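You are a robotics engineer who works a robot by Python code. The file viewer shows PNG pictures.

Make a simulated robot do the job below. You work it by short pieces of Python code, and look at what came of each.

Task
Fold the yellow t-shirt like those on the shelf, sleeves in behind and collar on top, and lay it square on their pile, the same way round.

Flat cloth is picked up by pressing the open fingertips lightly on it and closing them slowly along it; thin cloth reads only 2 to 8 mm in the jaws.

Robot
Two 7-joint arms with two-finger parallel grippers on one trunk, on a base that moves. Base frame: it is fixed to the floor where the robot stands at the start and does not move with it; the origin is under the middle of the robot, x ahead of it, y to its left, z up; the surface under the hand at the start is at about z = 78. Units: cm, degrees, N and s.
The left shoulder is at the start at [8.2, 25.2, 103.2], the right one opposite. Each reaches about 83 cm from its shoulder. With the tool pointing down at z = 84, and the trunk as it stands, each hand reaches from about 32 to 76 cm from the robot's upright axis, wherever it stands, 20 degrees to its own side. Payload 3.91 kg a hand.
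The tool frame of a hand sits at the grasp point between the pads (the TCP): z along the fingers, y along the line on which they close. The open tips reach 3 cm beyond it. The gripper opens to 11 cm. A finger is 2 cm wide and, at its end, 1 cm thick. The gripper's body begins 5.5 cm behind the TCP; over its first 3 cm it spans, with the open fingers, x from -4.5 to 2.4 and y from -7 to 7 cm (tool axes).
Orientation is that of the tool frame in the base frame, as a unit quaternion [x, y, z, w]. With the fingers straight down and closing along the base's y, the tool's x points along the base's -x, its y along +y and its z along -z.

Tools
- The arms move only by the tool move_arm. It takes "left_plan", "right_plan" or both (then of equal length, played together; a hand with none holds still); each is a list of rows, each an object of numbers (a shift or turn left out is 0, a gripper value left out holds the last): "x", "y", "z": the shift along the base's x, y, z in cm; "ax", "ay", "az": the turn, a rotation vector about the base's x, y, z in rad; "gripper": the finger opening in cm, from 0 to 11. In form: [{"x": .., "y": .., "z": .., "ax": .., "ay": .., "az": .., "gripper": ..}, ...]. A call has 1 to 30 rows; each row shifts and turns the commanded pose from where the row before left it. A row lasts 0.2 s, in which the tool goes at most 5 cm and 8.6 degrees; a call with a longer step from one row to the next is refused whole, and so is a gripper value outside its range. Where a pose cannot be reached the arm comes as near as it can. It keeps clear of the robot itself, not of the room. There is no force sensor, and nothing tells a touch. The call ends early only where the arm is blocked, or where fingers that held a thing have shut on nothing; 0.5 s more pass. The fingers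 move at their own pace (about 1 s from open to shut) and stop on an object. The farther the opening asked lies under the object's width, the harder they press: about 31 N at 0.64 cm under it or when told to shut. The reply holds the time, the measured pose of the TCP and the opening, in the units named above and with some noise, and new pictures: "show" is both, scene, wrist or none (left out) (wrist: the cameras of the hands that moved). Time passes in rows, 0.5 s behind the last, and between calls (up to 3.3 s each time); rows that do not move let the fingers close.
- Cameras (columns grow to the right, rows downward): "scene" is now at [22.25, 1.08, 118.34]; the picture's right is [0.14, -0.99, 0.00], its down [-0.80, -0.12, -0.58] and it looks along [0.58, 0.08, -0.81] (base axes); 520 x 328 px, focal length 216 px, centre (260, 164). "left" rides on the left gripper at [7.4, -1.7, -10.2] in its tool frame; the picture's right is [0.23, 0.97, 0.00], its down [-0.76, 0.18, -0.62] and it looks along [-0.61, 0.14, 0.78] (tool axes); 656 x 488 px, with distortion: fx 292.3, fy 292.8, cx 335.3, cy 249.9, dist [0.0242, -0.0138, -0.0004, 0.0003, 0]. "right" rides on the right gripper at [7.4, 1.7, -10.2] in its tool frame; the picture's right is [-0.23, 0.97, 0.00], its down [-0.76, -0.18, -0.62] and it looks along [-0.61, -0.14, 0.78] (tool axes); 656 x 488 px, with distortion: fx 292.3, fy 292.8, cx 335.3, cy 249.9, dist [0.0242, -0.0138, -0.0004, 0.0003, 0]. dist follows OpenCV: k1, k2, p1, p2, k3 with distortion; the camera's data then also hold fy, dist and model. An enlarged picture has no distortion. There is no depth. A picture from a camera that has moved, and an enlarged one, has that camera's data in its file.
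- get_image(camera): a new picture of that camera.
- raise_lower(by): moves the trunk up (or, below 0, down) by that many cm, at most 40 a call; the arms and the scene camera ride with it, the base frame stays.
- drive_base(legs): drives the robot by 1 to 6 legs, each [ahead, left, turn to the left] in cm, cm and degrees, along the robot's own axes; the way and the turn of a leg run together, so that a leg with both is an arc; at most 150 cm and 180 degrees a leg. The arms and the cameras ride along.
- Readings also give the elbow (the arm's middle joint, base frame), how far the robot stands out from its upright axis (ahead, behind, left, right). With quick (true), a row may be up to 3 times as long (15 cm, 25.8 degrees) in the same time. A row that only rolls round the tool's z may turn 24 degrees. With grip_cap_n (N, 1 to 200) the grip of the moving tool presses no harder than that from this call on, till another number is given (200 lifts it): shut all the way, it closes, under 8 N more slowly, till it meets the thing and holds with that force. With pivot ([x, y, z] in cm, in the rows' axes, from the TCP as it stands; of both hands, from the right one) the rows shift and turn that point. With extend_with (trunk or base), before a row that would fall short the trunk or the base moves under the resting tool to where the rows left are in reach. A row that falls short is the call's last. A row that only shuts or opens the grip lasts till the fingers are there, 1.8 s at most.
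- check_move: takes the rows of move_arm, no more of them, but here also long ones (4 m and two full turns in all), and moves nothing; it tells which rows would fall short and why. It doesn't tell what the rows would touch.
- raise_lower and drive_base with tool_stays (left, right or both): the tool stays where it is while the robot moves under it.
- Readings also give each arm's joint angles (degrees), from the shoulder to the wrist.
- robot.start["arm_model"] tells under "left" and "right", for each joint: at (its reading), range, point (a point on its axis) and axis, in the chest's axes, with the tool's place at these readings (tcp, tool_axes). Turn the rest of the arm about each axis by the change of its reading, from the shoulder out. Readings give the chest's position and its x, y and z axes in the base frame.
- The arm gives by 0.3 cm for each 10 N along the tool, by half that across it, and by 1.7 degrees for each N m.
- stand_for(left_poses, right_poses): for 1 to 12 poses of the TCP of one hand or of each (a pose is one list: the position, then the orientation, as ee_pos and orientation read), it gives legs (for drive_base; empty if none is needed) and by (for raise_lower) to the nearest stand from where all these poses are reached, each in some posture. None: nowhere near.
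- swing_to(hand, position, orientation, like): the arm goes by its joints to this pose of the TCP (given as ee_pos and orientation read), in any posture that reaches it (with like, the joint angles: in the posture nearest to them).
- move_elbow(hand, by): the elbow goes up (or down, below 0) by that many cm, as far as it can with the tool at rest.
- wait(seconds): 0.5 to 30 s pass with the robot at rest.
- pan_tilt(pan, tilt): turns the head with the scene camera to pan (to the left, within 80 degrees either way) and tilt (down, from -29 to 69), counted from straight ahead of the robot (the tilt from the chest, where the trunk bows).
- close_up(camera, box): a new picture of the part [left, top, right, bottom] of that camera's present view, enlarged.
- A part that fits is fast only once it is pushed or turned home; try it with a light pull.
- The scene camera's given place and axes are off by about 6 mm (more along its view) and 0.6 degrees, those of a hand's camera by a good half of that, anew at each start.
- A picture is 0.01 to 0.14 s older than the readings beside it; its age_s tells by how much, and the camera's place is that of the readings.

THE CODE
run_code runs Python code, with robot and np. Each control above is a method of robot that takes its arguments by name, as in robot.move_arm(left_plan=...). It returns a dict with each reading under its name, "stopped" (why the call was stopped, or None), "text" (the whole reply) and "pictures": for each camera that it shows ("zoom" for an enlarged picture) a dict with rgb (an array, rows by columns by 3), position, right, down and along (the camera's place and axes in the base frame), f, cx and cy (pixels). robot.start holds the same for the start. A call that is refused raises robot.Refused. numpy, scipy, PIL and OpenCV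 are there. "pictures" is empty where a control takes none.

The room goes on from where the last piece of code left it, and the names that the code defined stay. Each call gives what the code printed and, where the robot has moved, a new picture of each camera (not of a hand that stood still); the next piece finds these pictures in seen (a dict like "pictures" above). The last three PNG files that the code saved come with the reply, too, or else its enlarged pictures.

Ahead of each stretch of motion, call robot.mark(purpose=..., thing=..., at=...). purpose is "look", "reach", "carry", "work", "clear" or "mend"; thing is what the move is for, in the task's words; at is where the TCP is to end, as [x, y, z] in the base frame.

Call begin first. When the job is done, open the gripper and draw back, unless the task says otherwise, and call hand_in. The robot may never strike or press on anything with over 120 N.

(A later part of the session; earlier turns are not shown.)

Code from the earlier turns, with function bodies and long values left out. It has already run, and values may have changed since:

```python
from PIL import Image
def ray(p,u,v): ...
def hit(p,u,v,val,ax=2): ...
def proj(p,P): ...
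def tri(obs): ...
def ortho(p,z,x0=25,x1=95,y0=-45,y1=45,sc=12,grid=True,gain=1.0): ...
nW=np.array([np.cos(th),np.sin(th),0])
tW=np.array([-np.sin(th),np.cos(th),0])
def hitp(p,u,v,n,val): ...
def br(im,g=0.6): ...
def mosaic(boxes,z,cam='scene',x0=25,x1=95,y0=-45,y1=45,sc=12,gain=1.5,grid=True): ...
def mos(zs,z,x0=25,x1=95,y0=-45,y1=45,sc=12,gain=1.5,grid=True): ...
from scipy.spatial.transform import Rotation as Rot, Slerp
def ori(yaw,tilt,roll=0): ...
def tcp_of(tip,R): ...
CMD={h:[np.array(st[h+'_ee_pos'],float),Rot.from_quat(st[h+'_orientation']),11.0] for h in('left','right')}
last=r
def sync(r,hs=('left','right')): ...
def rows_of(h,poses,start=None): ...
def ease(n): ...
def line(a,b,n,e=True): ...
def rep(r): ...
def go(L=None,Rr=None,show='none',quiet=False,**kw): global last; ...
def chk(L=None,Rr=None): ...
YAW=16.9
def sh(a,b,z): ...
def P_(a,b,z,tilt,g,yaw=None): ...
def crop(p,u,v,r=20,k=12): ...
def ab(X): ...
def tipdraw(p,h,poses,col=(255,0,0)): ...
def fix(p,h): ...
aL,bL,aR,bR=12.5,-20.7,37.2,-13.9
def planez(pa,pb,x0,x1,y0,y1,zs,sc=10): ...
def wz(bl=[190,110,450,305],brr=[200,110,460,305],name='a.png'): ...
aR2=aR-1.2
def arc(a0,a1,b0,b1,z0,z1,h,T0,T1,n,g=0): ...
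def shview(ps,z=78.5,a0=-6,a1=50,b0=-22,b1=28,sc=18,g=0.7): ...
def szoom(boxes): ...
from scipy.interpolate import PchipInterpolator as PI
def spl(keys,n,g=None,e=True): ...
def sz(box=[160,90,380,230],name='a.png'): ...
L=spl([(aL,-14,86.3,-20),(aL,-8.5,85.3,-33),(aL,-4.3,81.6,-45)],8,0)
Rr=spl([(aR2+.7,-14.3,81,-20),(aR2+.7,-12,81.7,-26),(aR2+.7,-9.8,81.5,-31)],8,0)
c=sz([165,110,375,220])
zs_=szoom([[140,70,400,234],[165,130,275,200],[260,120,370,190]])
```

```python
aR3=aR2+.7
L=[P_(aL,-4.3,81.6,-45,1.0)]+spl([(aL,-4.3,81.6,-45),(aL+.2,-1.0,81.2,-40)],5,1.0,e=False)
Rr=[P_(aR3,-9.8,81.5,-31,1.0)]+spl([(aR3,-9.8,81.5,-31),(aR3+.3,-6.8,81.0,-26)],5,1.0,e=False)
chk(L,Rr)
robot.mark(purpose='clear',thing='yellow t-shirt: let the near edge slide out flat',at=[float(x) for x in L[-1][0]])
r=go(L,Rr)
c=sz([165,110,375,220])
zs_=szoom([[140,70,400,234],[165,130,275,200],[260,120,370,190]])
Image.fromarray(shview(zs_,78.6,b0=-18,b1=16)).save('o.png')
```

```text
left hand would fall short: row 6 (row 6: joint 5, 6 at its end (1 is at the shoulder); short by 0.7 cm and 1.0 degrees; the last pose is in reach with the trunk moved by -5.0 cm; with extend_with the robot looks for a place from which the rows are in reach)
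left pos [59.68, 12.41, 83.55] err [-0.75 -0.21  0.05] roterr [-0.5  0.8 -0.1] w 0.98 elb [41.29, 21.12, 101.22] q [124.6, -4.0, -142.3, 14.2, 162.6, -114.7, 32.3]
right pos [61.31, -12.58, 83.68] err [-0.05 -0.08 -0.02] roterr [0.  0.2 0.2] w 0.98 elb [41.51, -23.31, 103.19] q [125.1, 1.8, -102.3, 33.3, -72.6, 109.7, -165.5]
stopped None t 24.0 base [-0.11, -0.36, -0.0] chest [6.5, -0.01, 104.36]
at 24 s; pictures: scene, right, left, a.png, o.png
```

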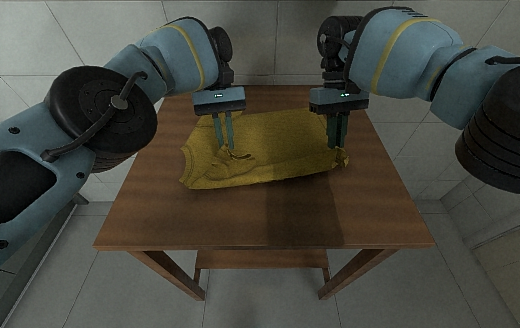

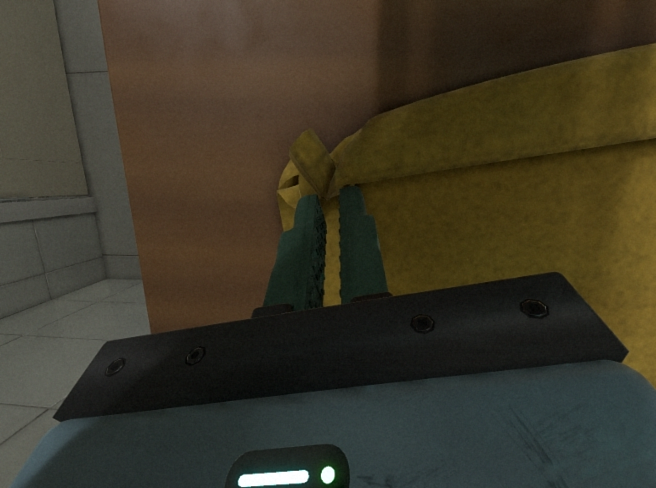

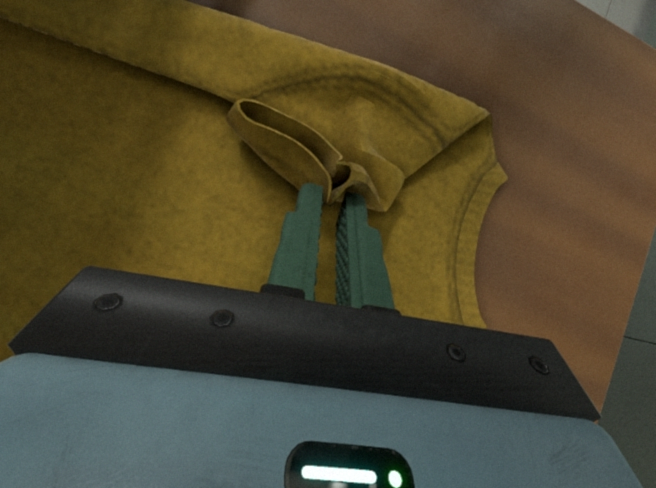

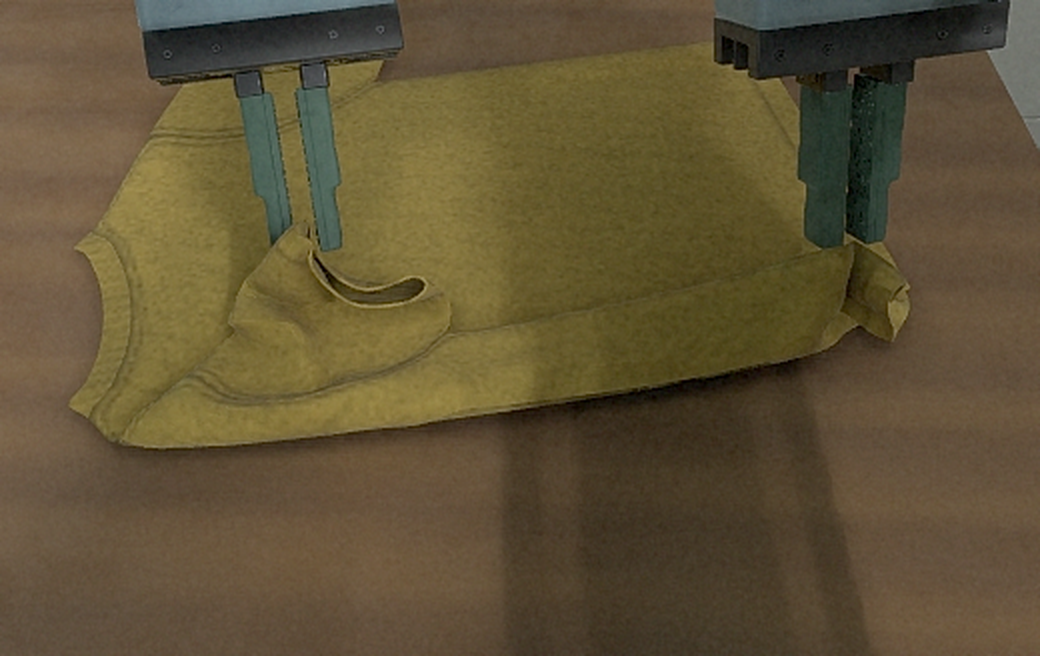

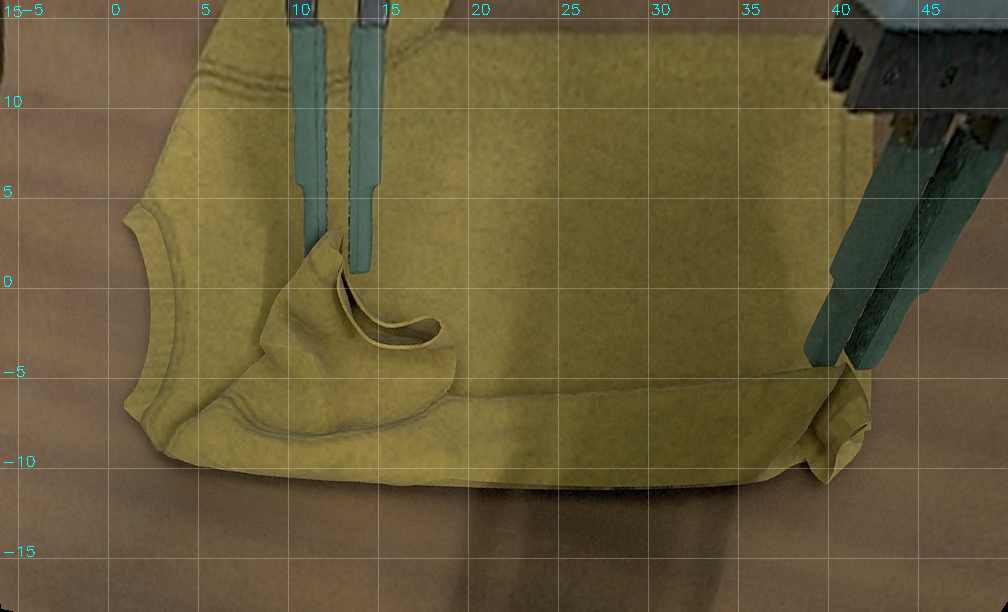

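```python
def safe(L=None,Rr=None,**kw):
    a={}
    if L: a['left_plan']=rows_of('left',L)
    if Rr: a['right_plan']=rows_of('right',Rr)
    t=robot.check_move(**a)['text']
    if 'every row is in reach' not in t:
        print('NOT MOVED',t);return None
    return go(L,Rr,**kw)
L=spl([(aL+.2,-1.0,81.2,-40,1.0),(aL+.2,1.0,81.0,-27,1.0),(aL+.2,3.0,81.2,-14,1.4),(aL,5.5,84,-2,2.6),(aL,7,87,10,3.6)],12)
Rr=spl([(aR3+.3,-6.8,81,-26,1.0),(aR3+.7,-5.3,80.6,-18,1.0),(aR3+1.1,-3.6,80.6,-10,1.4),(aR3+1.1,-1,83.5,0,2.6),(aR3+1,3,87,10,3.6)],12)
r=safe(L,Rr)
c=sz([165,110,375,220])
zs_=szoom([[140,70,400,234],[165,130,275,200],[260,120,370,190]])
Image.fromarray(shview(zs_,78.6,b0=-18,b1=16)).save('o.png')
```

```text
left pos [64.97, 14.22, 89.99] err [-0.71 -0.2   0.04] roterr [-0.5  0.8 -0.1] w 3.47 elb [38.6, 32.6, 114.79] q [147.6, 17.2, -121.9, 71.6, 111.7, -71.5, 63.5]
right pos [69.13, -10.95, 89.92] err [-0.05 -0.1  -0.03] roterr [-0.1  0.1  0.2] w 3.61 elb [40.92, -29.91, 107.99] q [133.1, 13.1, -98.2, 54.9, -83.4, 81.2, -155.6]
stopped None t 27.1 base [-0.11, -0.36, -0.0] chest [6.52, -0.0, 104.33]
at 27 s; pictures: scene, right, left, a.png, o.png
```

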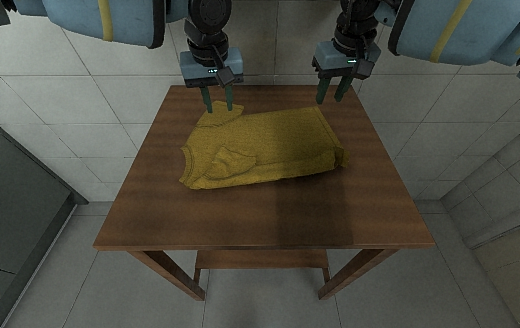

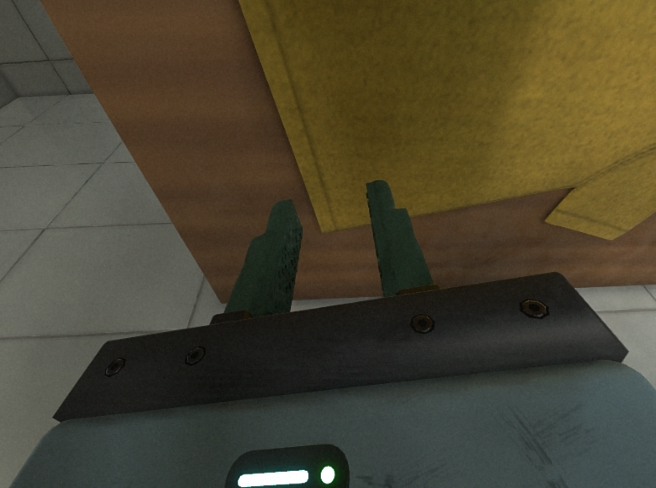

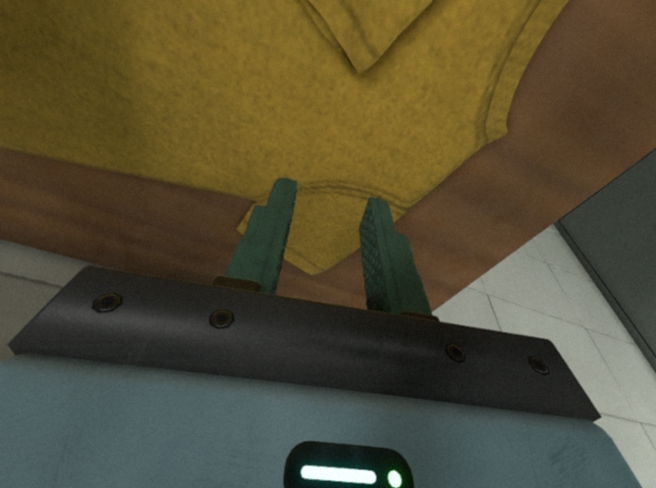

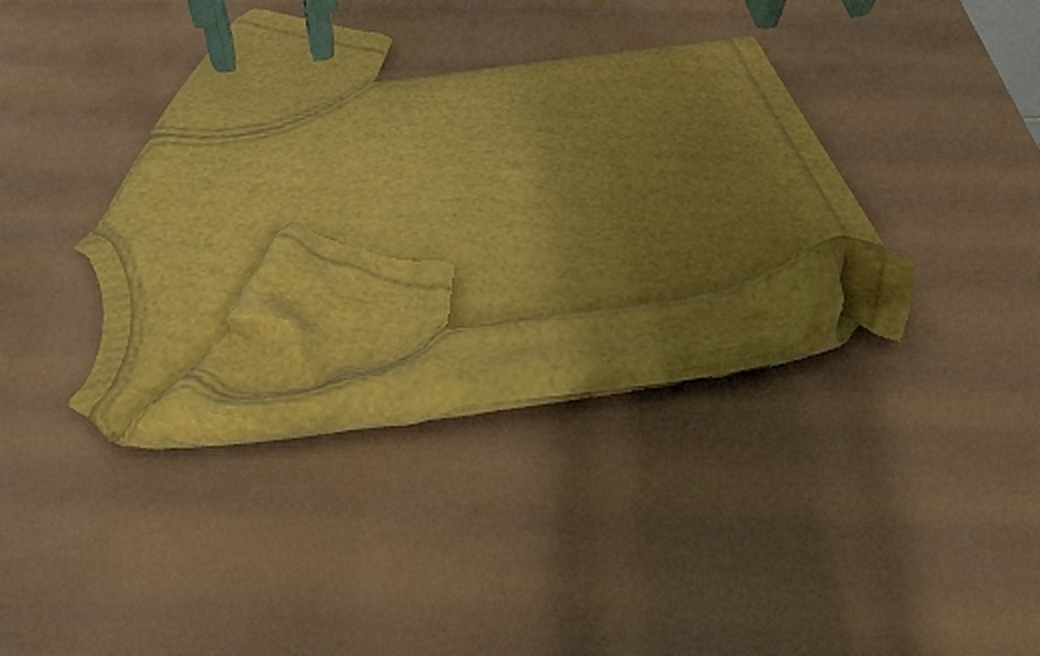

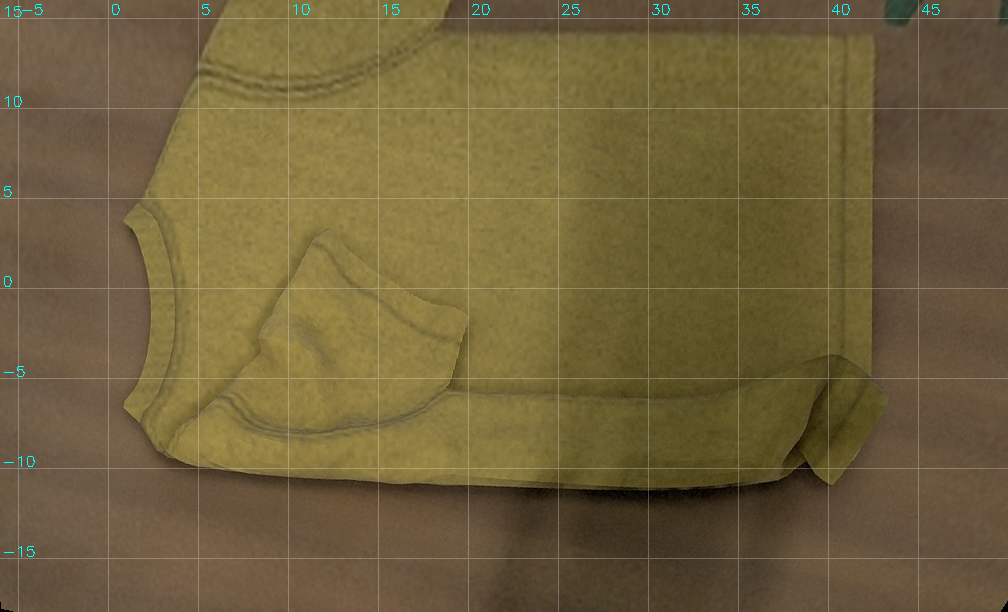

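```python
sync(last)
c=sz([305,135,365,180])
zz=szoom([[200,135,290,195]])[0]
Image.fromarray(br(zz['rgb'],.7)).resize((2*zz['rgb'].shape[1],2*zz['rgb'].shape[0]),Image.LANCZOS).save('b.png')
H3=dict(seen)
pr=fix(seen['right'],'right');pl_=fix(seen['left'],'left')
print('far hem',ab(hit(pr,322,232,77.9)),'far side',ab(hit(pr,573,188,77.9)),'sl in',ab(hit(pr,545,221,78.3)),'sl out',ab(hit(pr,612,239,78.3)))
print('L: armpit',ab(hit(pl_,254,201,78.6)),'sl in',ab(hit(pl_,236,228,79)),'sl out',ab(hit(pl_,314,274,78.7)),'collar',ab(hit(pl_,508,132,78.7)),'near sleeve tip',ab(hit(pl_,360,72,79.2)))
```

```text
far hem [40.98 13.24 77.9 ] far side [18.14 13.67 77.9 ] sl in [19.69 16.95 78.3 ] sl out [11.96 21.6  78.3 ]
L: armpit [18.05 14.13 78.6 ] sl in [19.57 17.49 79.  ] sl out [11.2  22.78 78.7 ] collar [ 0.99  3.48 78.7 ] near sleeve tip [11.94  2.19 79.2 ]
at 27 s; pictures: a.png, b.png
```

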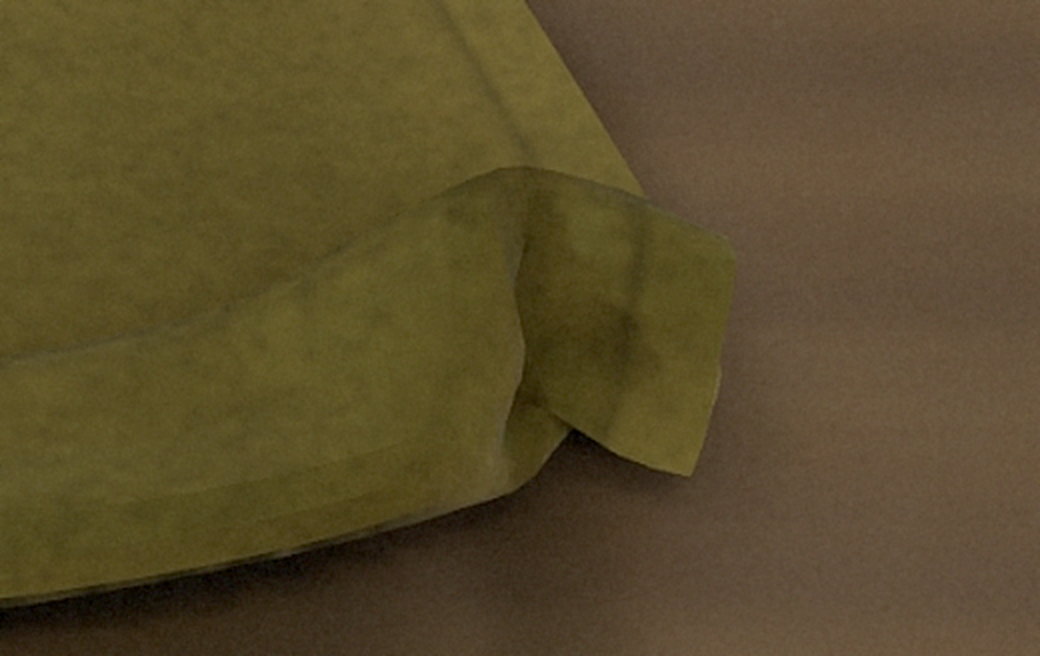

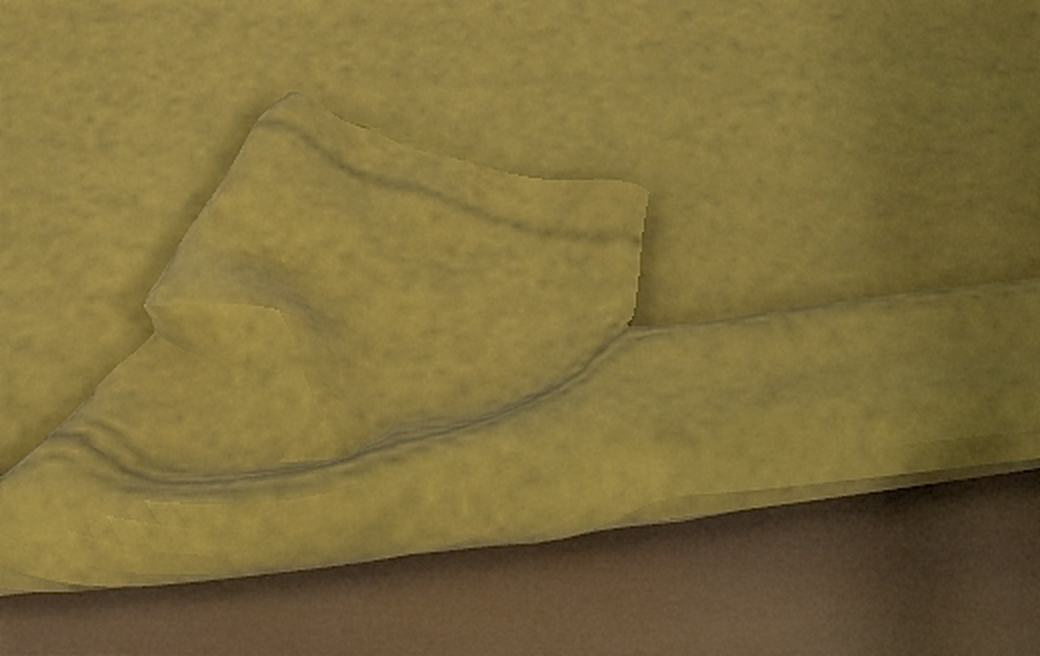

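```python
AM=robot.start['arm_model']
def chest_of(r): return np.array(r['chest position'],float),np.array(r['chest axes'],float).T
def fk(h,q,ch):
    m=AM[h];Rm=np.eye(3);t=np.zeros(3);pts=[]
    for i in range(7):
        p=np.array(m['point'][i]);ax=np.array(m['axis'][i]);ax=ax/np.linalg.norm(ax)
        pts.append(Rm@p+t)
        Ri=Rot.from_rotvec(ax*np.radians(q[i]-m['at'][i])).as_matrix()
        t=t+Rm@(p-Ri@p);Rm=Rm@Ri
    tcp=Rm@np.array(m['tcp'])+t;T=Rm@np.array(m['tool_axes']).T
    c,A=ch
    return c+A@tcp,Rot.from_matrix(A@T),[c+A@p for p in pts]
for h in('left','right'):
    p,R,pts=fk(h,last[h+'_joint angles'],chest_of(last));print(h,p,last[h+'_ee_pos'],np.degrees((R*Rot.from_quat(last[h+'_orientation']).inv()).magnitude()),pts[3],last[h+'_elbow'],pts[5],pts[6],pts[1])
from scipy.optimize import least_squares
def ik_track(h,q0,ch,poses,w=0.002):
    q=np.array(q0,float);out=[];lo,hi=np.array(AM[h]['range']).T
    for (P,Q,g) in poses:
        qp=q.copy()
        def f(x):
            p,R,_=fk(h,x,ch);return np.r_[p-P,np.degrees((R*Q.inv()).as_rotvec())*.5,w*10*(x-qp)]
        s_=least_squares(f,np.clip(q,lo+1.01,hi-1.01),bounds=(lo+1,hi-1));q=s_.x;out.append((q.copy(),np.linalg.norm(s_.fun[:6])))
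    return out
def boxd(P,n0,n1,t0,t1,z0,z1):
    c=np.array([P@nW,P@tW,P[2]]);return np.linalg.norm(np.maximum(0,np.maximum(np.array([n0,t0,z0])-c,c-np.array([n1,t1,z1]))))
BOX={'shelf':(60,95,-38,34,115.8,118.2),'upper':(60,95,-38,34,147,149.5),'brL':(63,95,29,32,113,116),'brR':(63,95,-36,-32,113,116)}
def spheres(h,q,ch):
    p,R,pts=fk(h,q,ch);e,wr=pts[3],pts[5];S=[(e+(wr-e)*t,6.3) for t in(0,.2,.4,.6)]+[(e+(wr-e)*.8,5),(wr,5.5)]
    S+=[(p+R.apply([7.6,0,-11.5]),3.2),(p+R.apply([-1,4.5,-9]),4),(p+R.apply([-1,-4.5,-9]),4)]
    return S
def clear(h,q,ch):
    return min((round(boxd(c,*B)-r_,1),k,i) for k,B in BOX.items() for i,(c,r_) in enumerate(spheres(h,q,ch)))
for h in('left','right'): print(clear(h,last[h+'_joint angles'],chest_of(last)))
def moved_chest(ch,dx,dy,dyaw,dz=0,base=None):
    b=np.array([*(base or last['robot x, y, heading'])[:2],0]);Rz=Rot.from_euler('z',dyaw,degrees=True).as_matrix()
    return b+Rz@(ch[0]-b)+np.array([dx,dy,dz]),Rz@ch[1]
for dx,dz in((13,0),(13,-7),(16,-7)):
    ch=moved_chest(chest_of(last),dx,0,6,dz);print('dx',dx,dz)
    Lk=[P_(12,7,87,10,3),P_(13.3,19.5,82,0,3),P_(13.3,19.5,78.6,-5,3),P_(13.3,15,85,15,0),P_(13.3,8,86.5,33,0),P_(13.3,1.5,81.6,45,0),P_(13.3,-7,81.6,40,0)]
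    Rk=[P_(38,3,87,10,3),P_(39,8,84,5,3,yaw=-30),P_(39,11.5,78,0,3,yaw=YAW-90),P_(39,1,81,0,3,yaw=YAW-90)]
    for h,K in(('left',Lk),('right',Rk)):
        for q,e in ik_track(h,last[h+'_joint angles'],ch,K): print(' ',h,q.round(0),round(e,2),clear(h,q,ch),fk(h,q,ch)[2][3].round(0))
```

```text
left [64.95 14.26 90.  ] [64.97, 14.22, 89.99] 0.17244818016978047 [ 38.63  32.61 114.79] [38.6, 32.6, 114.79] [ 62.07  13.45 108.77] [ 62.91  13.69 103.34] [  8.18  25.2  103.21]
right [ 69.09 -10.93  89.94] [69.13, -10.95, 89.92] 0.02899666955593177 [ 40.92 -29.85 108.02] [40.92, -29.91, 107.99] [ 65.97 -11.84 108.66] [ 66.88 -11.58 103.24] [  8.18 -25.2  103.21]
(np.float64(0.9), 'shelf', 3)
(np.float64(1.6), 'shelf', 5)
dx 13 0
  left [ 156.   20. -121.  100.  107.  -66.   81.] 0.06 (np.float64(-2.5), 'shelf', 3) [ 46.  38. 119.]
  left [ 136.    8. -117.   51.  116.  -78.   49.] 0.2 (np.float64(1.7), 'shelf', 1) [ 51.  31. 109.]
  left [ 130.    4. -116.   40.  118.  -82.   42.] 0.07 (np.float64(5.1), 'shelf', 1) [ 52.  29. 105.]
  left [ 146.   17. -118.   84.  100.  -68.   74.] 0.13 (np.float64(-1.5), 'shelf', 2) [ 48.  36. 114.]
  left [ 153.   19. -119.  113.   75.  -70.  107.] 0.09 (np.float64(1.7), 'shelf', 2) [ 46.  37. 118.]
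  left [ 147.   11. -123.  127.   55.  -83.  135.] 0.07 (np.float64(1.7), 'shelf', 0) [ 49.  33. 115.]
  left [ 147.    5. -116.  136.   64.  -89.  144.] 0.02 (np.float64(1.5), 'shelf', 0) [ 49.  30. 115.]
  right [ 138.   39.  -99.  103.  -87.   81. -127.] 0.1 (np.float64(0.6), 'brR', 3) [ 53. -40. 110.]
  right [ 135.   29. -103.   84.  -84.   84.  -90.] 0.04 (np.float64(0.4), 'brR', 2) [ 55. -34. 109.]
  right [ 128.   22. -104.   68.  -82.   80.  -57.] 0.03 (np.float64(4.2), 'brR', 1) [ 56. -31. 105.]
  right [ 134.   38. -104.   99.  -83.   81.  -41.] 0.06 (np.float64(3.0), 'brR', 3) [ 53. -39. 107.]
dx 13 -7
  left [ 161.   21. -118.   96.  114.  -73.   76.] 0.05 (np.float64(-0.6), 'shelf', 3) [ 44.  38. 114.]
  left [ 142.    7. -116.   49.  119.  -85.   47.] 0.2 (np.float64(4.7), 'shelf', 1) [ 50.  31. 105.]
  left [ 136.    4. -116.   39.  120.  -88.   42.] 0.06 (np.float64(7.8), 'shelf', 1) [ 51.  29. 102.]
  left [ 153.   16. -116.   81.  106.  -73.   69.] 0.12 (np.float64(0.8), 'shelf', 2) [ 47.  36. 111.]
  left [ 162.   19. -117.  110.   86.  -71.  100.] 0.09 (np.float64(3.5), 'shelf', 3) [ 44.  37. 115.]
  left [ 159.   13. -119.  128.   67.  -79.  129.] 0.07 (np.float64(5.0), 'shelf', 0) [ 46.  34. 114.]
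  left [ 161.    8. -111.  137.   77.  -83.  138.] 0.02 (np.float64(5.5), 'shelf', 0) [ 45.  31. 115.]
  right [ 145.   38.  -96.  100.  -80.   87. -129.] 0.09 (np.float64(1.6), 'shelf', 5) [ 52. -39. 106.]
  right [ 142.   28. -101.   81.  -79.   90.  -92.] 0.04 (np.float64(2.3), 'brR', 2) [ 54. -34. 105.]
  right [ 136.   22. -104.   68.  -76.   85.  -58.] 0.03 (np.float64(6.0), 'brR', 2) [ 56. -31. 102.]
  right [ 143.   37. -104.   98.  -76.   86.  -42.] 0.06 (np.float64(4.2), 'brR', 3) [ 52. -39. 105.]
dx 16 -7
  left [ 163.   23. -117.  103.  114.  -73.   81.] 0.06 (np.float64(-1.3), 'shelf', 3) [ 46.  39. 115.]
  left [ 145.   12. -116.   62.  119.  -82.   54.] 0.13 (np.float64(2.2), 'brL', 1) [ 52.  34. 107.]
  left [ 140.   10. -116.   56.  120.  -84.   50.] 0.03 (np.float64(4.8), 'brL', 1) [ 53.  33. 104.]
  left [ 155.   19. -117.   90.  106.  -72.   74.] 0.09 (np.float64(-0.1), 'shelf', 2) [ 49.  37. 112.]
  left [ 164.   20. -117.  117.   86.  -71.  104.] 0.08 (np.float64(2.5), 'shelf', 2) [ 46.  38. 116.]
  left [ 161.   11. -118.  134.   68.  -80.  134.] 0.07 (np.float64(2.5), 'shelf', 0) [ 48.  33. 115.]
  left [ 163.    6. -109.  141.   79.  -83.  144.] 0.03 (np.float64(3.1), 'shelf', 0) [ 48.  29. 116.]
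  right [ 146.   40.  -96.  106.  -80.   87. -125.] 0.09 (np.float64(1.0), 'brR', 3) [ 54. -40. 106.]
  right [ 143.   31. -102.   90.  -78.   89.  -87.] 0.04 (np.float64(1.4), 'brR', 2) [ 57. -36. 106.]
  right [ 137.   26. -105.   78.  -76.   84.  -52.] 0.04 (np.float64(5.3), 'brR', 1) [ 58. -33. 103.]
  right [ 144.   39. -104.  105.  -75.   85.  -38.] 0.05 (np.float64(3.6), 'brR', 3) [ 55. -40. 105.]
at 27 s; pictures: none, as the robot has not moved
```

```python
robot.mark(purpose='reach',thing='yellow t-shirt: far sleeve and far hem corner',at=[float(x) for x in P_(13.3,19.5,78.6,0,3)[0]])
r=robot.move_elbow(hand='left',by=-7);last=r;rep(r)
r=robot.raise_lower(by=-4.5);last=r;sync(r);rep(r);print(r['chest axes'],r['stands out'])
ch=moved_chest(chest_of(last),12.5,0,0)
for h in('left','right'): print(clear(h,last[h+'_joint angles'],chest_of(last)),clear(h,last[h+'_joint angles'],ch))
```

```text
left pos [65.01, 14.23, 90.0] err [0.04 0.01 0.01] roterr [ 0.  -0.2 -0.1] w 3.47 elb [39.8, 34.81, 108.09] q [133.3, 21.8, -96.1, 71.6, 90.7, -86.3, 66.3]
right pos [69.09, -10.93, 89.91] err [-0.04  0.02 -0.01] roterr [0. 0. 0.] w 3.61 elb [40.89, -29.81, 108.1] q [133.1, 13.1, -98.3, 54.9, -83.3, 81.1, -155.6]
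stopped None t 28.5 base [-0.11, -0.36, -0.0] chest [6.51, -0.01, 104.36]
left pos [64.98, 14.23, 85.6] err [0. 0. 0.] roterr [0. 0. 0.] w 3.47 elb [41.01, 32.7, 92.9] q [112.6, 17.3, -55.8, 74.1, 58.9, -109.8, 61.5]
right pos [69.1, -10.89, 85.52] err [0. 0. 0.] roterr [0. 0. 0.] w 3.61 elb [41.92, -30.8, 101.2] q [130.0, 14.7, -86.6, 58.3, -93.8, 86.8, -153.4]
stopped None t 29.7 base [-0.12, -0.36, -0.0] chest [7.35, -0.0, 100.13]
[[0.8061, 0.0, -0.5917], [0.0, 1.0, 0.0], [0.5917, 0.0, 0.8061]] [73.0, 32.0, 41.0, 38.0]
(np.float64(5.9), 'shelf', 5) (np.float64(5.9), 'shelf', 5)
(np.float64(6.0), 'shelf', 5) (np.float64(4.7), 'brR', 2)
at 30 s; pictures: scene, right, left
```

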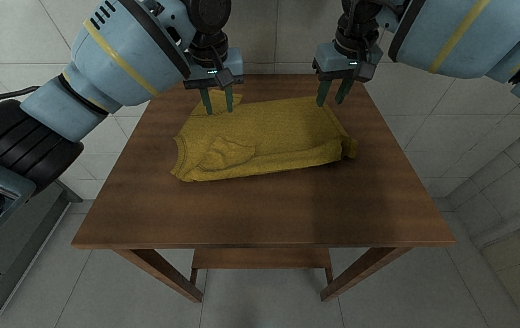

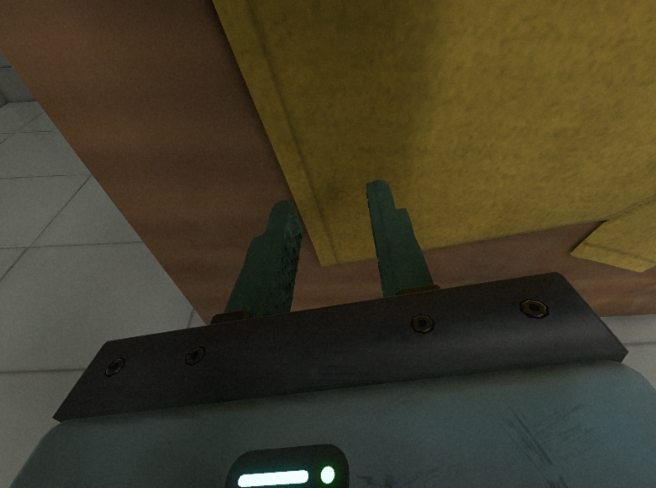

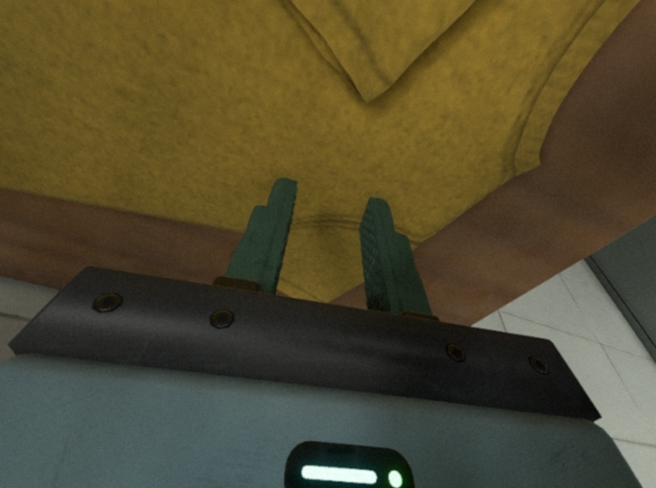

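```python
r=robot.drive_base(legs=[[12,0,0]]);last=r;sync(r);rep(r);print(r['stands out'])
H4={h:robot.get_image(camera=h)['pictures'][h] for h in('left','right')}
zs_=szoom([[100,60,440,274]])
Image.fromarray(shview(zs_,78.6,b0=-18,b1=28)).save('o.png')
for h in('left','right'): print(ab(CMD[h][0]+3*CMD[h][1].apply([0,0,1])))
```

```text
left pos [76.68, 14.36, 85.45] err [0. 0. 0.] roterr [0. 0. 0.] w 3.47 elb [52.59, 32.9, 92.8] q [112.5, 17.5, -56.0, 74.4, 58.9, -109.7, 61.7]
right pos [80.87, -10.75, 85.35] err [0. 0. 0.] roterr [0. 0. 0.] w 3.61 elb [53.62, -30.8, 101.21] q [129.9, 15.0, -86.7, 58.9, -93.9, 86.5, -153.1]
stopped None t 31.2 base [11.72, 0.3, 0.1] chest [19.13, 0.03, 100.13]
[73.0, 32.0, 41.0, 38.0]
[15.76 17.46 82.49]
[41.   14.21 82.4 ]
at 31 s; pictures: scene, right, left, o.png
```

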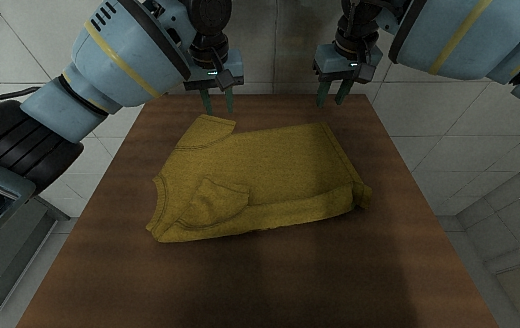

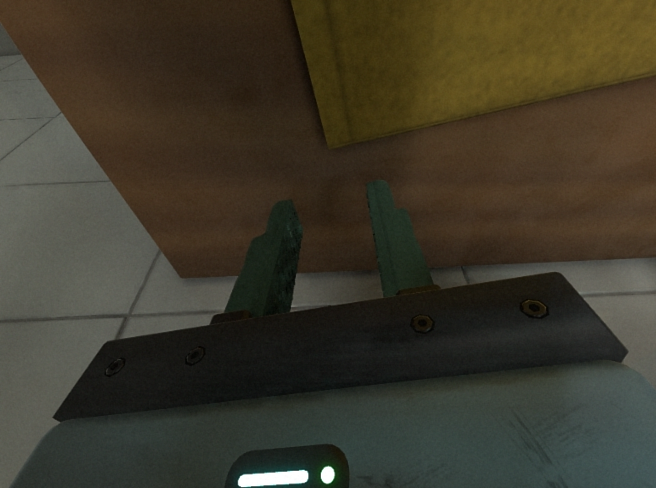

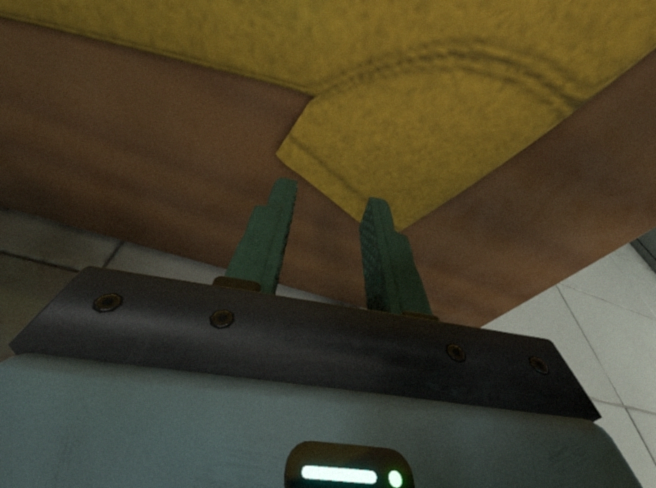

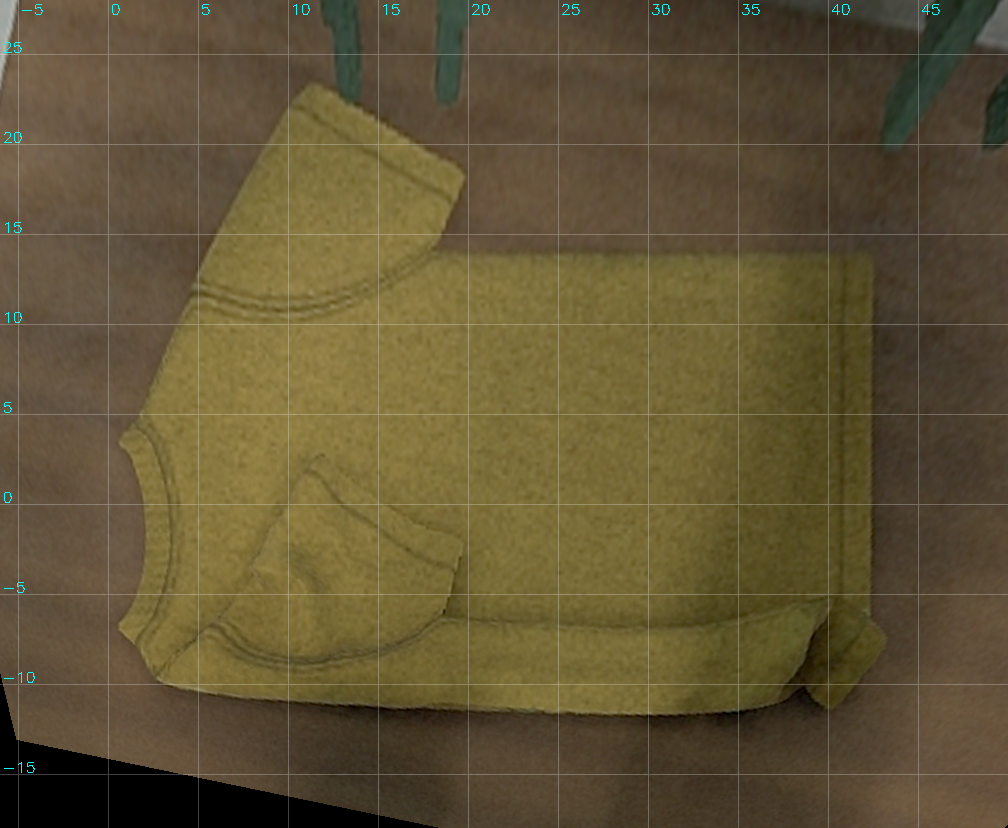

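```python
pr=fix(H4['right'],'right');pl_=fix(H4['left'],'left')
print('far hem',ab(hit(pr,330,149,77.9)),'side',ab(hit(pr,500,110,77.9)),'hem',ab(hit(pr,291,2,77.9)))
print('L: armpit',ab(hit(pl_,314,97,78.6)),'sl in',ab(hit(pl_,276,154,79)),'sl hem',ab(hit(pl_,360,222,78.7)),'sl top',ab(hit(pl_,404,231,78.7)),ab(hit(pl_,585,101,78.7)))
print(tri([(fix(H3['right'],'right'),322,232),(pr,330,149)]),tri([(fix(H3['left'],'left'),254,201),(pl_,314,97)]))
print('table far edge', hit(pr,180,277,77.5),hit(pr,180,277,77.5)@nW,hit(pr,600,257,77.5)@nW,hit(pl_,100,232,78.2)@nW)
Y2=YAW-90
Lk=[P_(13,18.7,79.5,-5,3.4),P_(13,18.7,78.6,-5,3.4),P_(13,14,85,17,0),P_(13,8,86,35,0),P_(13,1.5,81.6,45,0),P_(13,-7,81.6,40,0)]
Rk=[P_(39.5,11,79.5,0,3,yaw=Y2),P_(39.5,11,77.8,0,3,yaw=Y2),P_(39.5,9,80.5,0,0,yaw=Y2),P_(39.5,7,81,0,0,yaw=Y2),P_(39.5,5,80,0,0,yaw=Y2),P_(39.5,-1,80,0,0,yaw=Y2)]
chk(Lk,Rk)
ch=chest_of(last)
for h,K in(('left',Lk),('right',Rk)):
    for q,e in ik_track(h,last[h+'_joint angles'],ch,K): print(' ',h,q.round(0),round(e,2),clear(h,q,ch),fk(h,q,ch)[2][3].round(0))
```

```text
far hem [40.85 13.58 77.9 ] side [31.26 13.62 77.9 ] hem [40.88  6.69 77.9 ]
L: armpit [17.52 13.96 78.6 ] sl in [19.11 17.34 79.  ] sl hem [12.92 21.35 78.7 ] sl top [ 9.6  21.37 78.7 ] [ 4.57 11.   78.7 ]
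(array([ 81.06, -10.72,  77.28]), array([0.12, 0.12])) (array([74.  , 11.51, 79.35]), array([0.22, 0.22]))
table far edge [ 94.36 -23.61  77.5 ] 91.54790665702451 91.402901621729 91.83247479472719
every row is in reach
  left [ 113.   15.  -54.   57.   65. -112.   51.] 0.05 (np.float64(8.9), 'shelf', 5) [53. 32. 93.]
  left [ 112.   15.  -55.   57.   64. -111.   51.] 0.0 (np.float64(9.8), 'shelf', 5) [53. 32. 93.]
  left [ 110.   24.  -55.   94.   57. -114.   70.] 0.07 (np.float64(4.2), 'shelf', 5) [51. 37. 92.]
  left [ 114.   30.  -67.  119.   51. -114.   89.] 0.06 (np.float64(6.9), 'shelf', 5) [50. 39. 94.]
  left [ 120.   28.  -88.  134.   44. -114.  111.] 0.09 (np.float64(12.8), 'brL', 0) [51. 38. 96.]
  left [ 131.   19.  -95.  141.   62. -114.  134.] 0.08 (np.float64(7.3), 'brL', 0) [ 53.  34. 101.]
  right [128.  13. -88.  57. -90.  93. -63.] 0.12 (np.float64(7.0), 'brR', 2) [ 54. -29. 100.]
  right [126.  13. -88.  57. -91.  92. -62.] 0.0 (np.float64(8.1), 'brR', 2) [ 54. -30.  99.]
  right [129.  17. -87.  65. -90.  94. -58.] 0.02 (np.float64(6.2), 'brR', 2) [ 54. -32. 100.]
  right [129.  20. -87.  72. -89.  95. -54.] 0.02 (np.float64(5.9), 'brR', 3) [ 53. -34. 101.]
  right [128.  23. -87.  79. -89.  94. -51.] 0.02 (np.float64(6.4), 'brR', 3) [ 53. -36. 100.]
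  right [128.  32. -87.  96. -88.  94. -42.] 0.03 (np.float64(7.0), 'brR', 3) [ 51. -40. 100.]
at 31 s; pictures: scene
```

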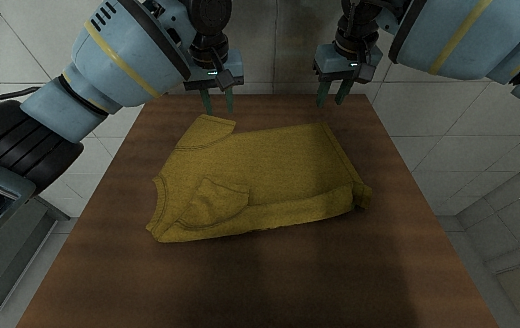

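```python
aL,bL,aR,bR=12.5,19.2,39.6,11.3
L=line(CMD['left'],P_(aL,bL,80.6,-5,3.4),9)+line(P_(aL,bL,80.6,-5,3.4),P_(aL,bL,78.45,-5,3.4),3)
Rr=line(CMD['right'],P_(aR,bR,80.3,0,2.8,yaw=Y2),9)+line(P_(aR,bR,80.3,0,2.8,yaw=Y2),P_(aR,bR,77.65,0,2.8,yaw=Y2),3)
print(max(np.degrees(np.linalg.norm([x['ax'],x['ay'],x['az']])) for x in rows_of('right',Rr)))
L=line(CMD['left'],P_(aL,bL,80.6,-5,3.4),15)+line(P_(aL,bL,80.6,-5,3.4),P_(aL,bL,78.45,-5,3.4),3)
Rr=line(CMD['right'],P_(aR,bR,80.3,0,2.8,yaw=Y2),15)+line(P_(aR,bR,80.3,0,2.8,yaw=Y2),P_(aR,bR,77.65,0,2.8,yaw=Y2),3)
print(max(np.degrees(np.linalg.norm([x['ax'],x['ay'],x['az']])) for x in rows_of('right',Rr)))
r=safe(L,Rr)
a,b=wz()
```

```text
13.30116239758834
7.99593479822376
left pos [78.13, 18.17, 81.68] err [ 0.03 -0.03  0.24] roterr [-0.1 -0.1 -0.1] w 3.47 elb [52.9, 32.6, 94.18] q [115.2, 17.2, -61.3, 55.6, 70.4, -107.3, 50.5]
right pos [78.11, -10.14, 80.77] err [-0.06 -0.04  0.12] roterr [ 0.1 -0.1 -0.1] w 2.72 elb [53.91, -29.31, 98.71] q [125.5, 12.4, -86.8, 56.3, -92.3, 92.0, -63.0]
stopped None t 35.3 base [11.77, 0.31, 0.1] chest [19.05, 0.02, 100.21]
at 35 s; pictures: scene, right, left, a.png
```

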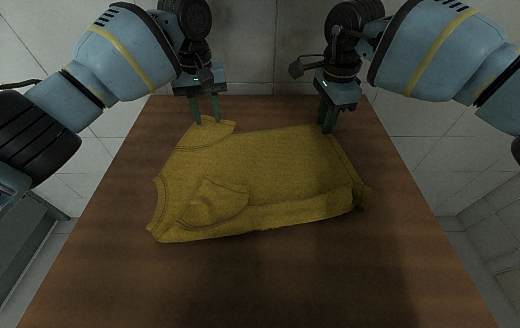

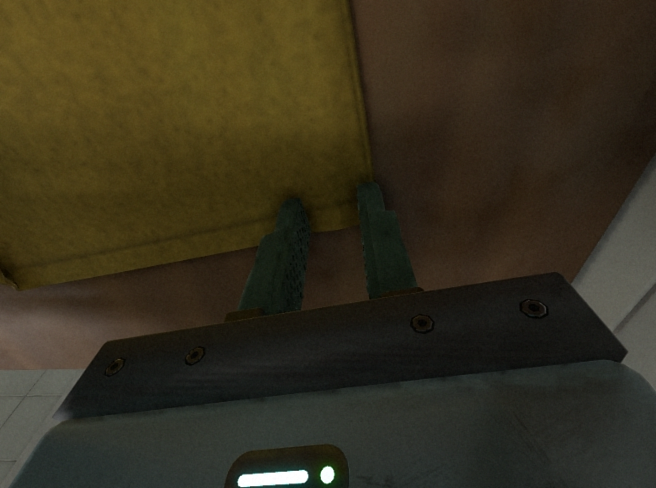

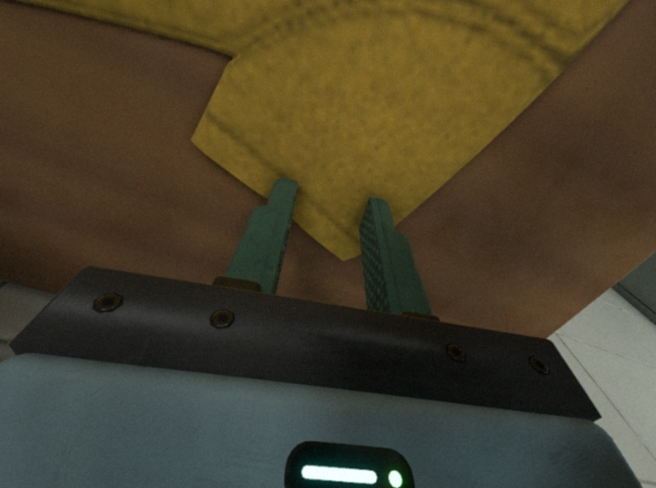

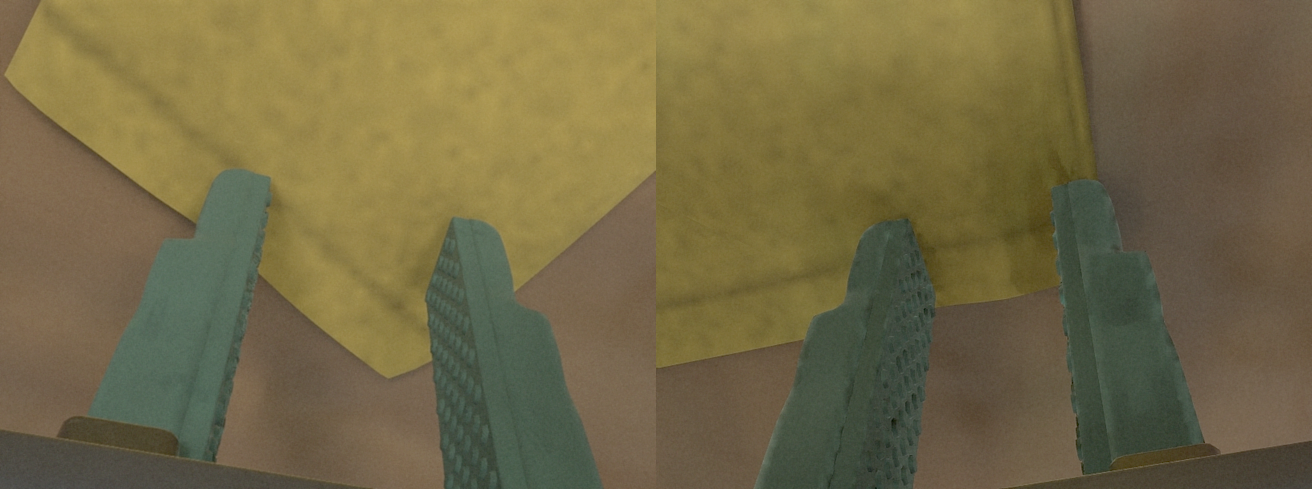

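```python
gl=[3.0,2.6,2.2,1.8,1.4,1.0,0.6,0,0];gr=[2.4,2.05,1.7,1.35,1.0,0.65,0.3,0,0]
L=[P_(aL,bL,78.48,-5,g) for g in gl]
Rr=[P_(aR,bR-(2.75-max(g,.35))*0.45,77.62,0,g,yaw=Y2) for g in gr]
r=safe(L,Rr)
a,b=wz([150,60,490,315],[180,60,520,315])
zs_=szoom([[100,80,440,294]])
Image.fromarray(shview(zs_,78.6,b0=-18,b1=28)).save('o.png')
```

```text
left pos [78.14, 18.16, 81.68] err [ 0.04 -0.04  0.21] roterr [-0.  -0.1  0.1] w 0.34 elb [52.9, 32.6, 94.18] q [115.2, 17.1, -61.2, 55.6, 70.2, -107.3, 50.8]
right pos [77.08, -10.46, 80.77] err [-0.06 -0.04  0.15] roterr [0.  0.3 0.1] w 0.36 elb [53.69, -30.52, 98.7] q [125.4, 14.5, -86.7, 60.6, -92.1, 92.3, -60.8]
stopped None t 37.8 base [11.77, 0.3, 0.1] chest [19.05, 0.01, 100.2]
at 38 s; pictures: scene, right, left, a.png, o.png
```

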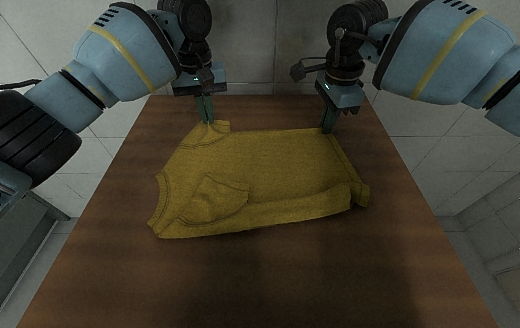

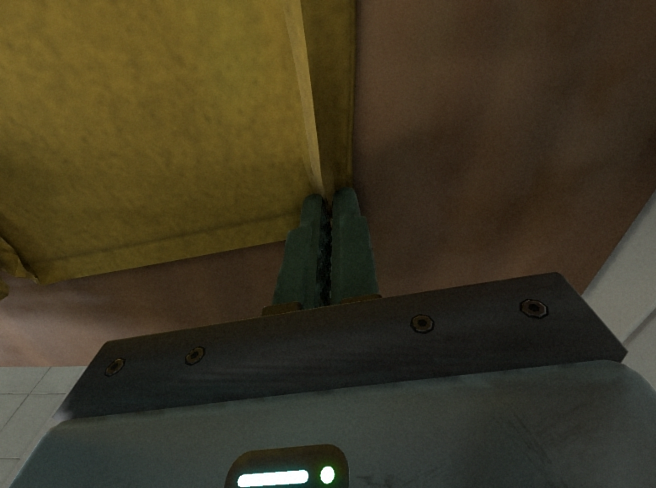

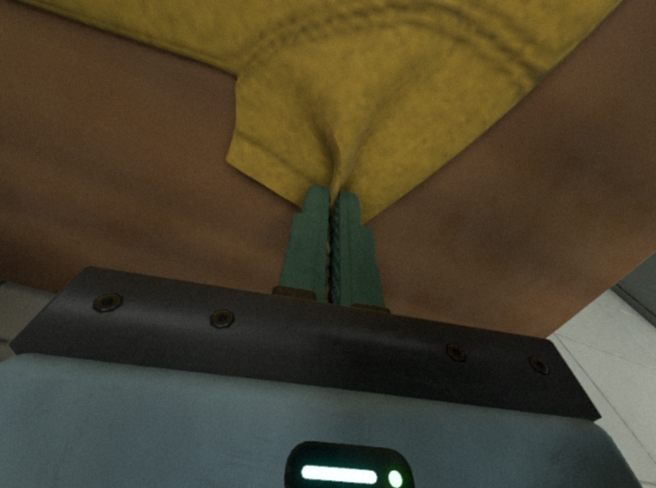

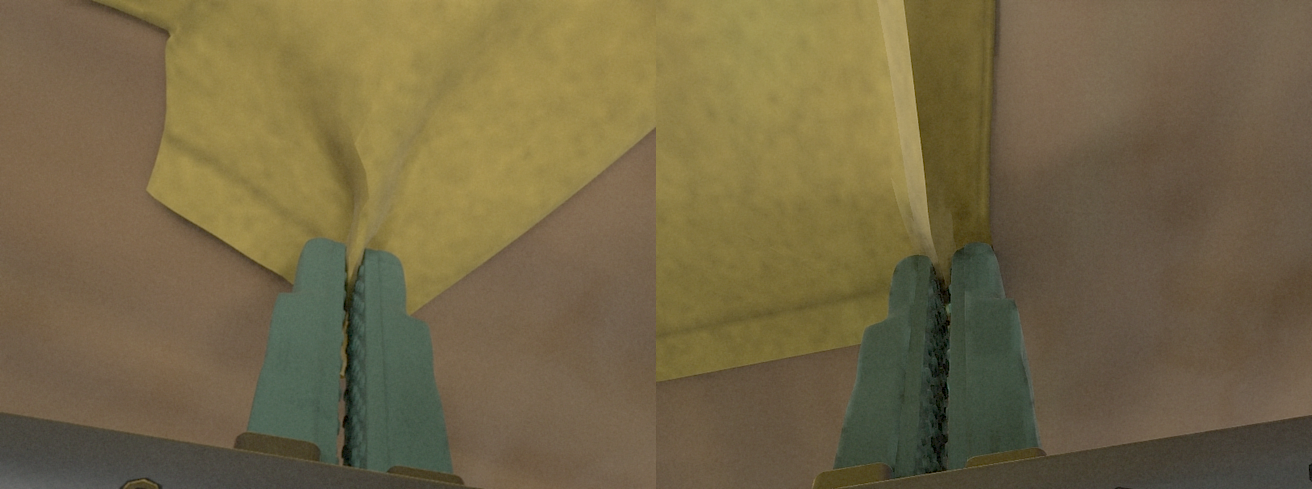

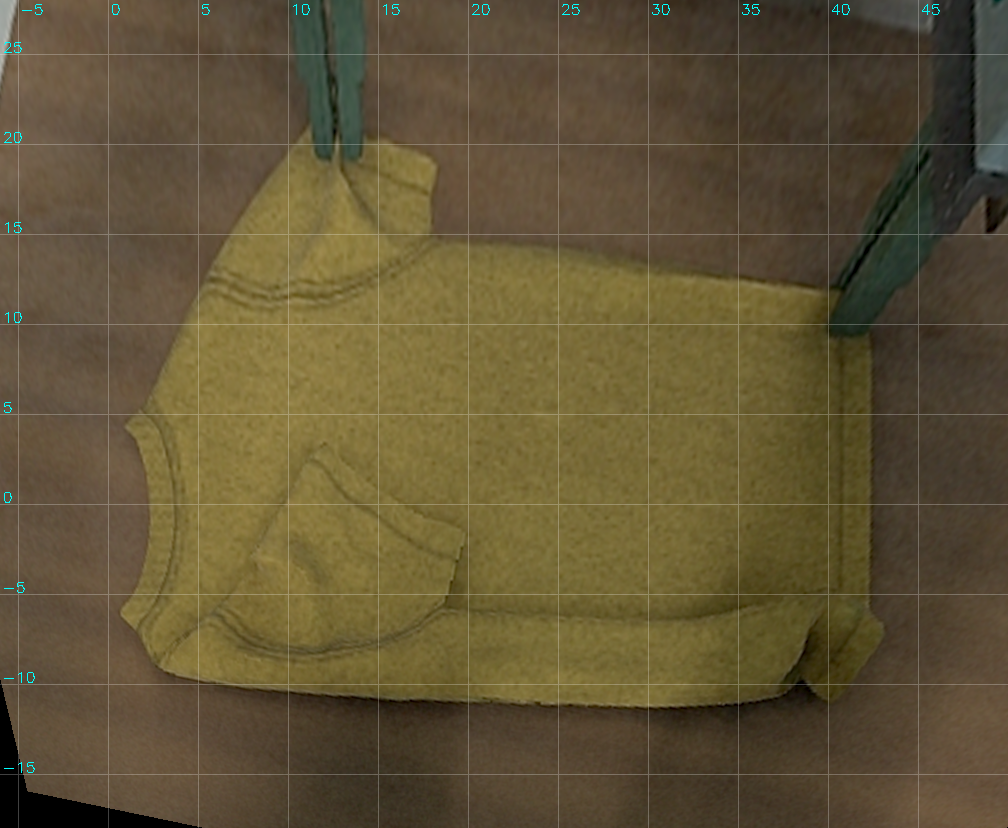

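```python
def splY(keys,n,yaw,e=True):
    K=np.array(keys,float);t=np.linspace(0,1,len(K));f=PI(t,K,axis=0)
    ts=ease(n) if e else np.arange(1,n+1)/n
    return [P_(*f(x)[:4],max(0,f(x)[4]),yaw=yaw) for x in ts]
L=splY([(aL,bL,78.68,-5,0),(aL,16.3,82.8,8,0),(aL,11.5,85.7,22,0),(aL,6.5,84.8,36,0),(aL,3.3,81.6,47,0)],14,YAW)
Rr=splY([(aR,10.2,77.77,0,0),(aR,9.8,78.9,0,0),(aR,8.8,79.9,0,0),(aR,7.6,80.2,0,0),(aR,6.6,79.8,0,0)],14,Y2)
robot.mark(purpose='work',thing='yellow t-shirt: fold the far side and sleeve in',at=[float(x) for x in L[-1][0]])
r=safe(L,Rr)
for h in('left','right'): print(clear(h,last[h+'_joint angles'],chest_of(last)))
zs_=szoom([[100,80,440,294]])
Image.fromarray(shview(zs_,78.6,b0=-18,b1=18)).save('o.png')
c=sz([200,110,400,240])
```

```text
left pos [60.49, 12.83, 83.72] err [-0.05 -0.03  0.07] roterr [ 0.1  0.1 -0.1] w 0.34 elb [50.99, 39.0, 101.61] q [131.7, 29.3, -100.6, 132.5, 47.2, -104.5, 117.6]
right pos [73.63, -11.53, 82.76] err [-0.05 -0.06 -0.04] roterr [ 0.2  0.3 -0.1] w 0.36 elb [52.91, -34.19, 99.59] q [126.4, 21.0, -85.8, 73.9, -90.7, 94.2, -53.9]
stopped None t 41.3 base [11.77, 0.3, 0.1] chest [19.04, 0.02, 100.41]
(np.float64(8.0), 'brL', 0)
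(np.float64(6.8), 'brR', 3)
at 41 s; pictures: scene, right, left, o.png, a.png
```

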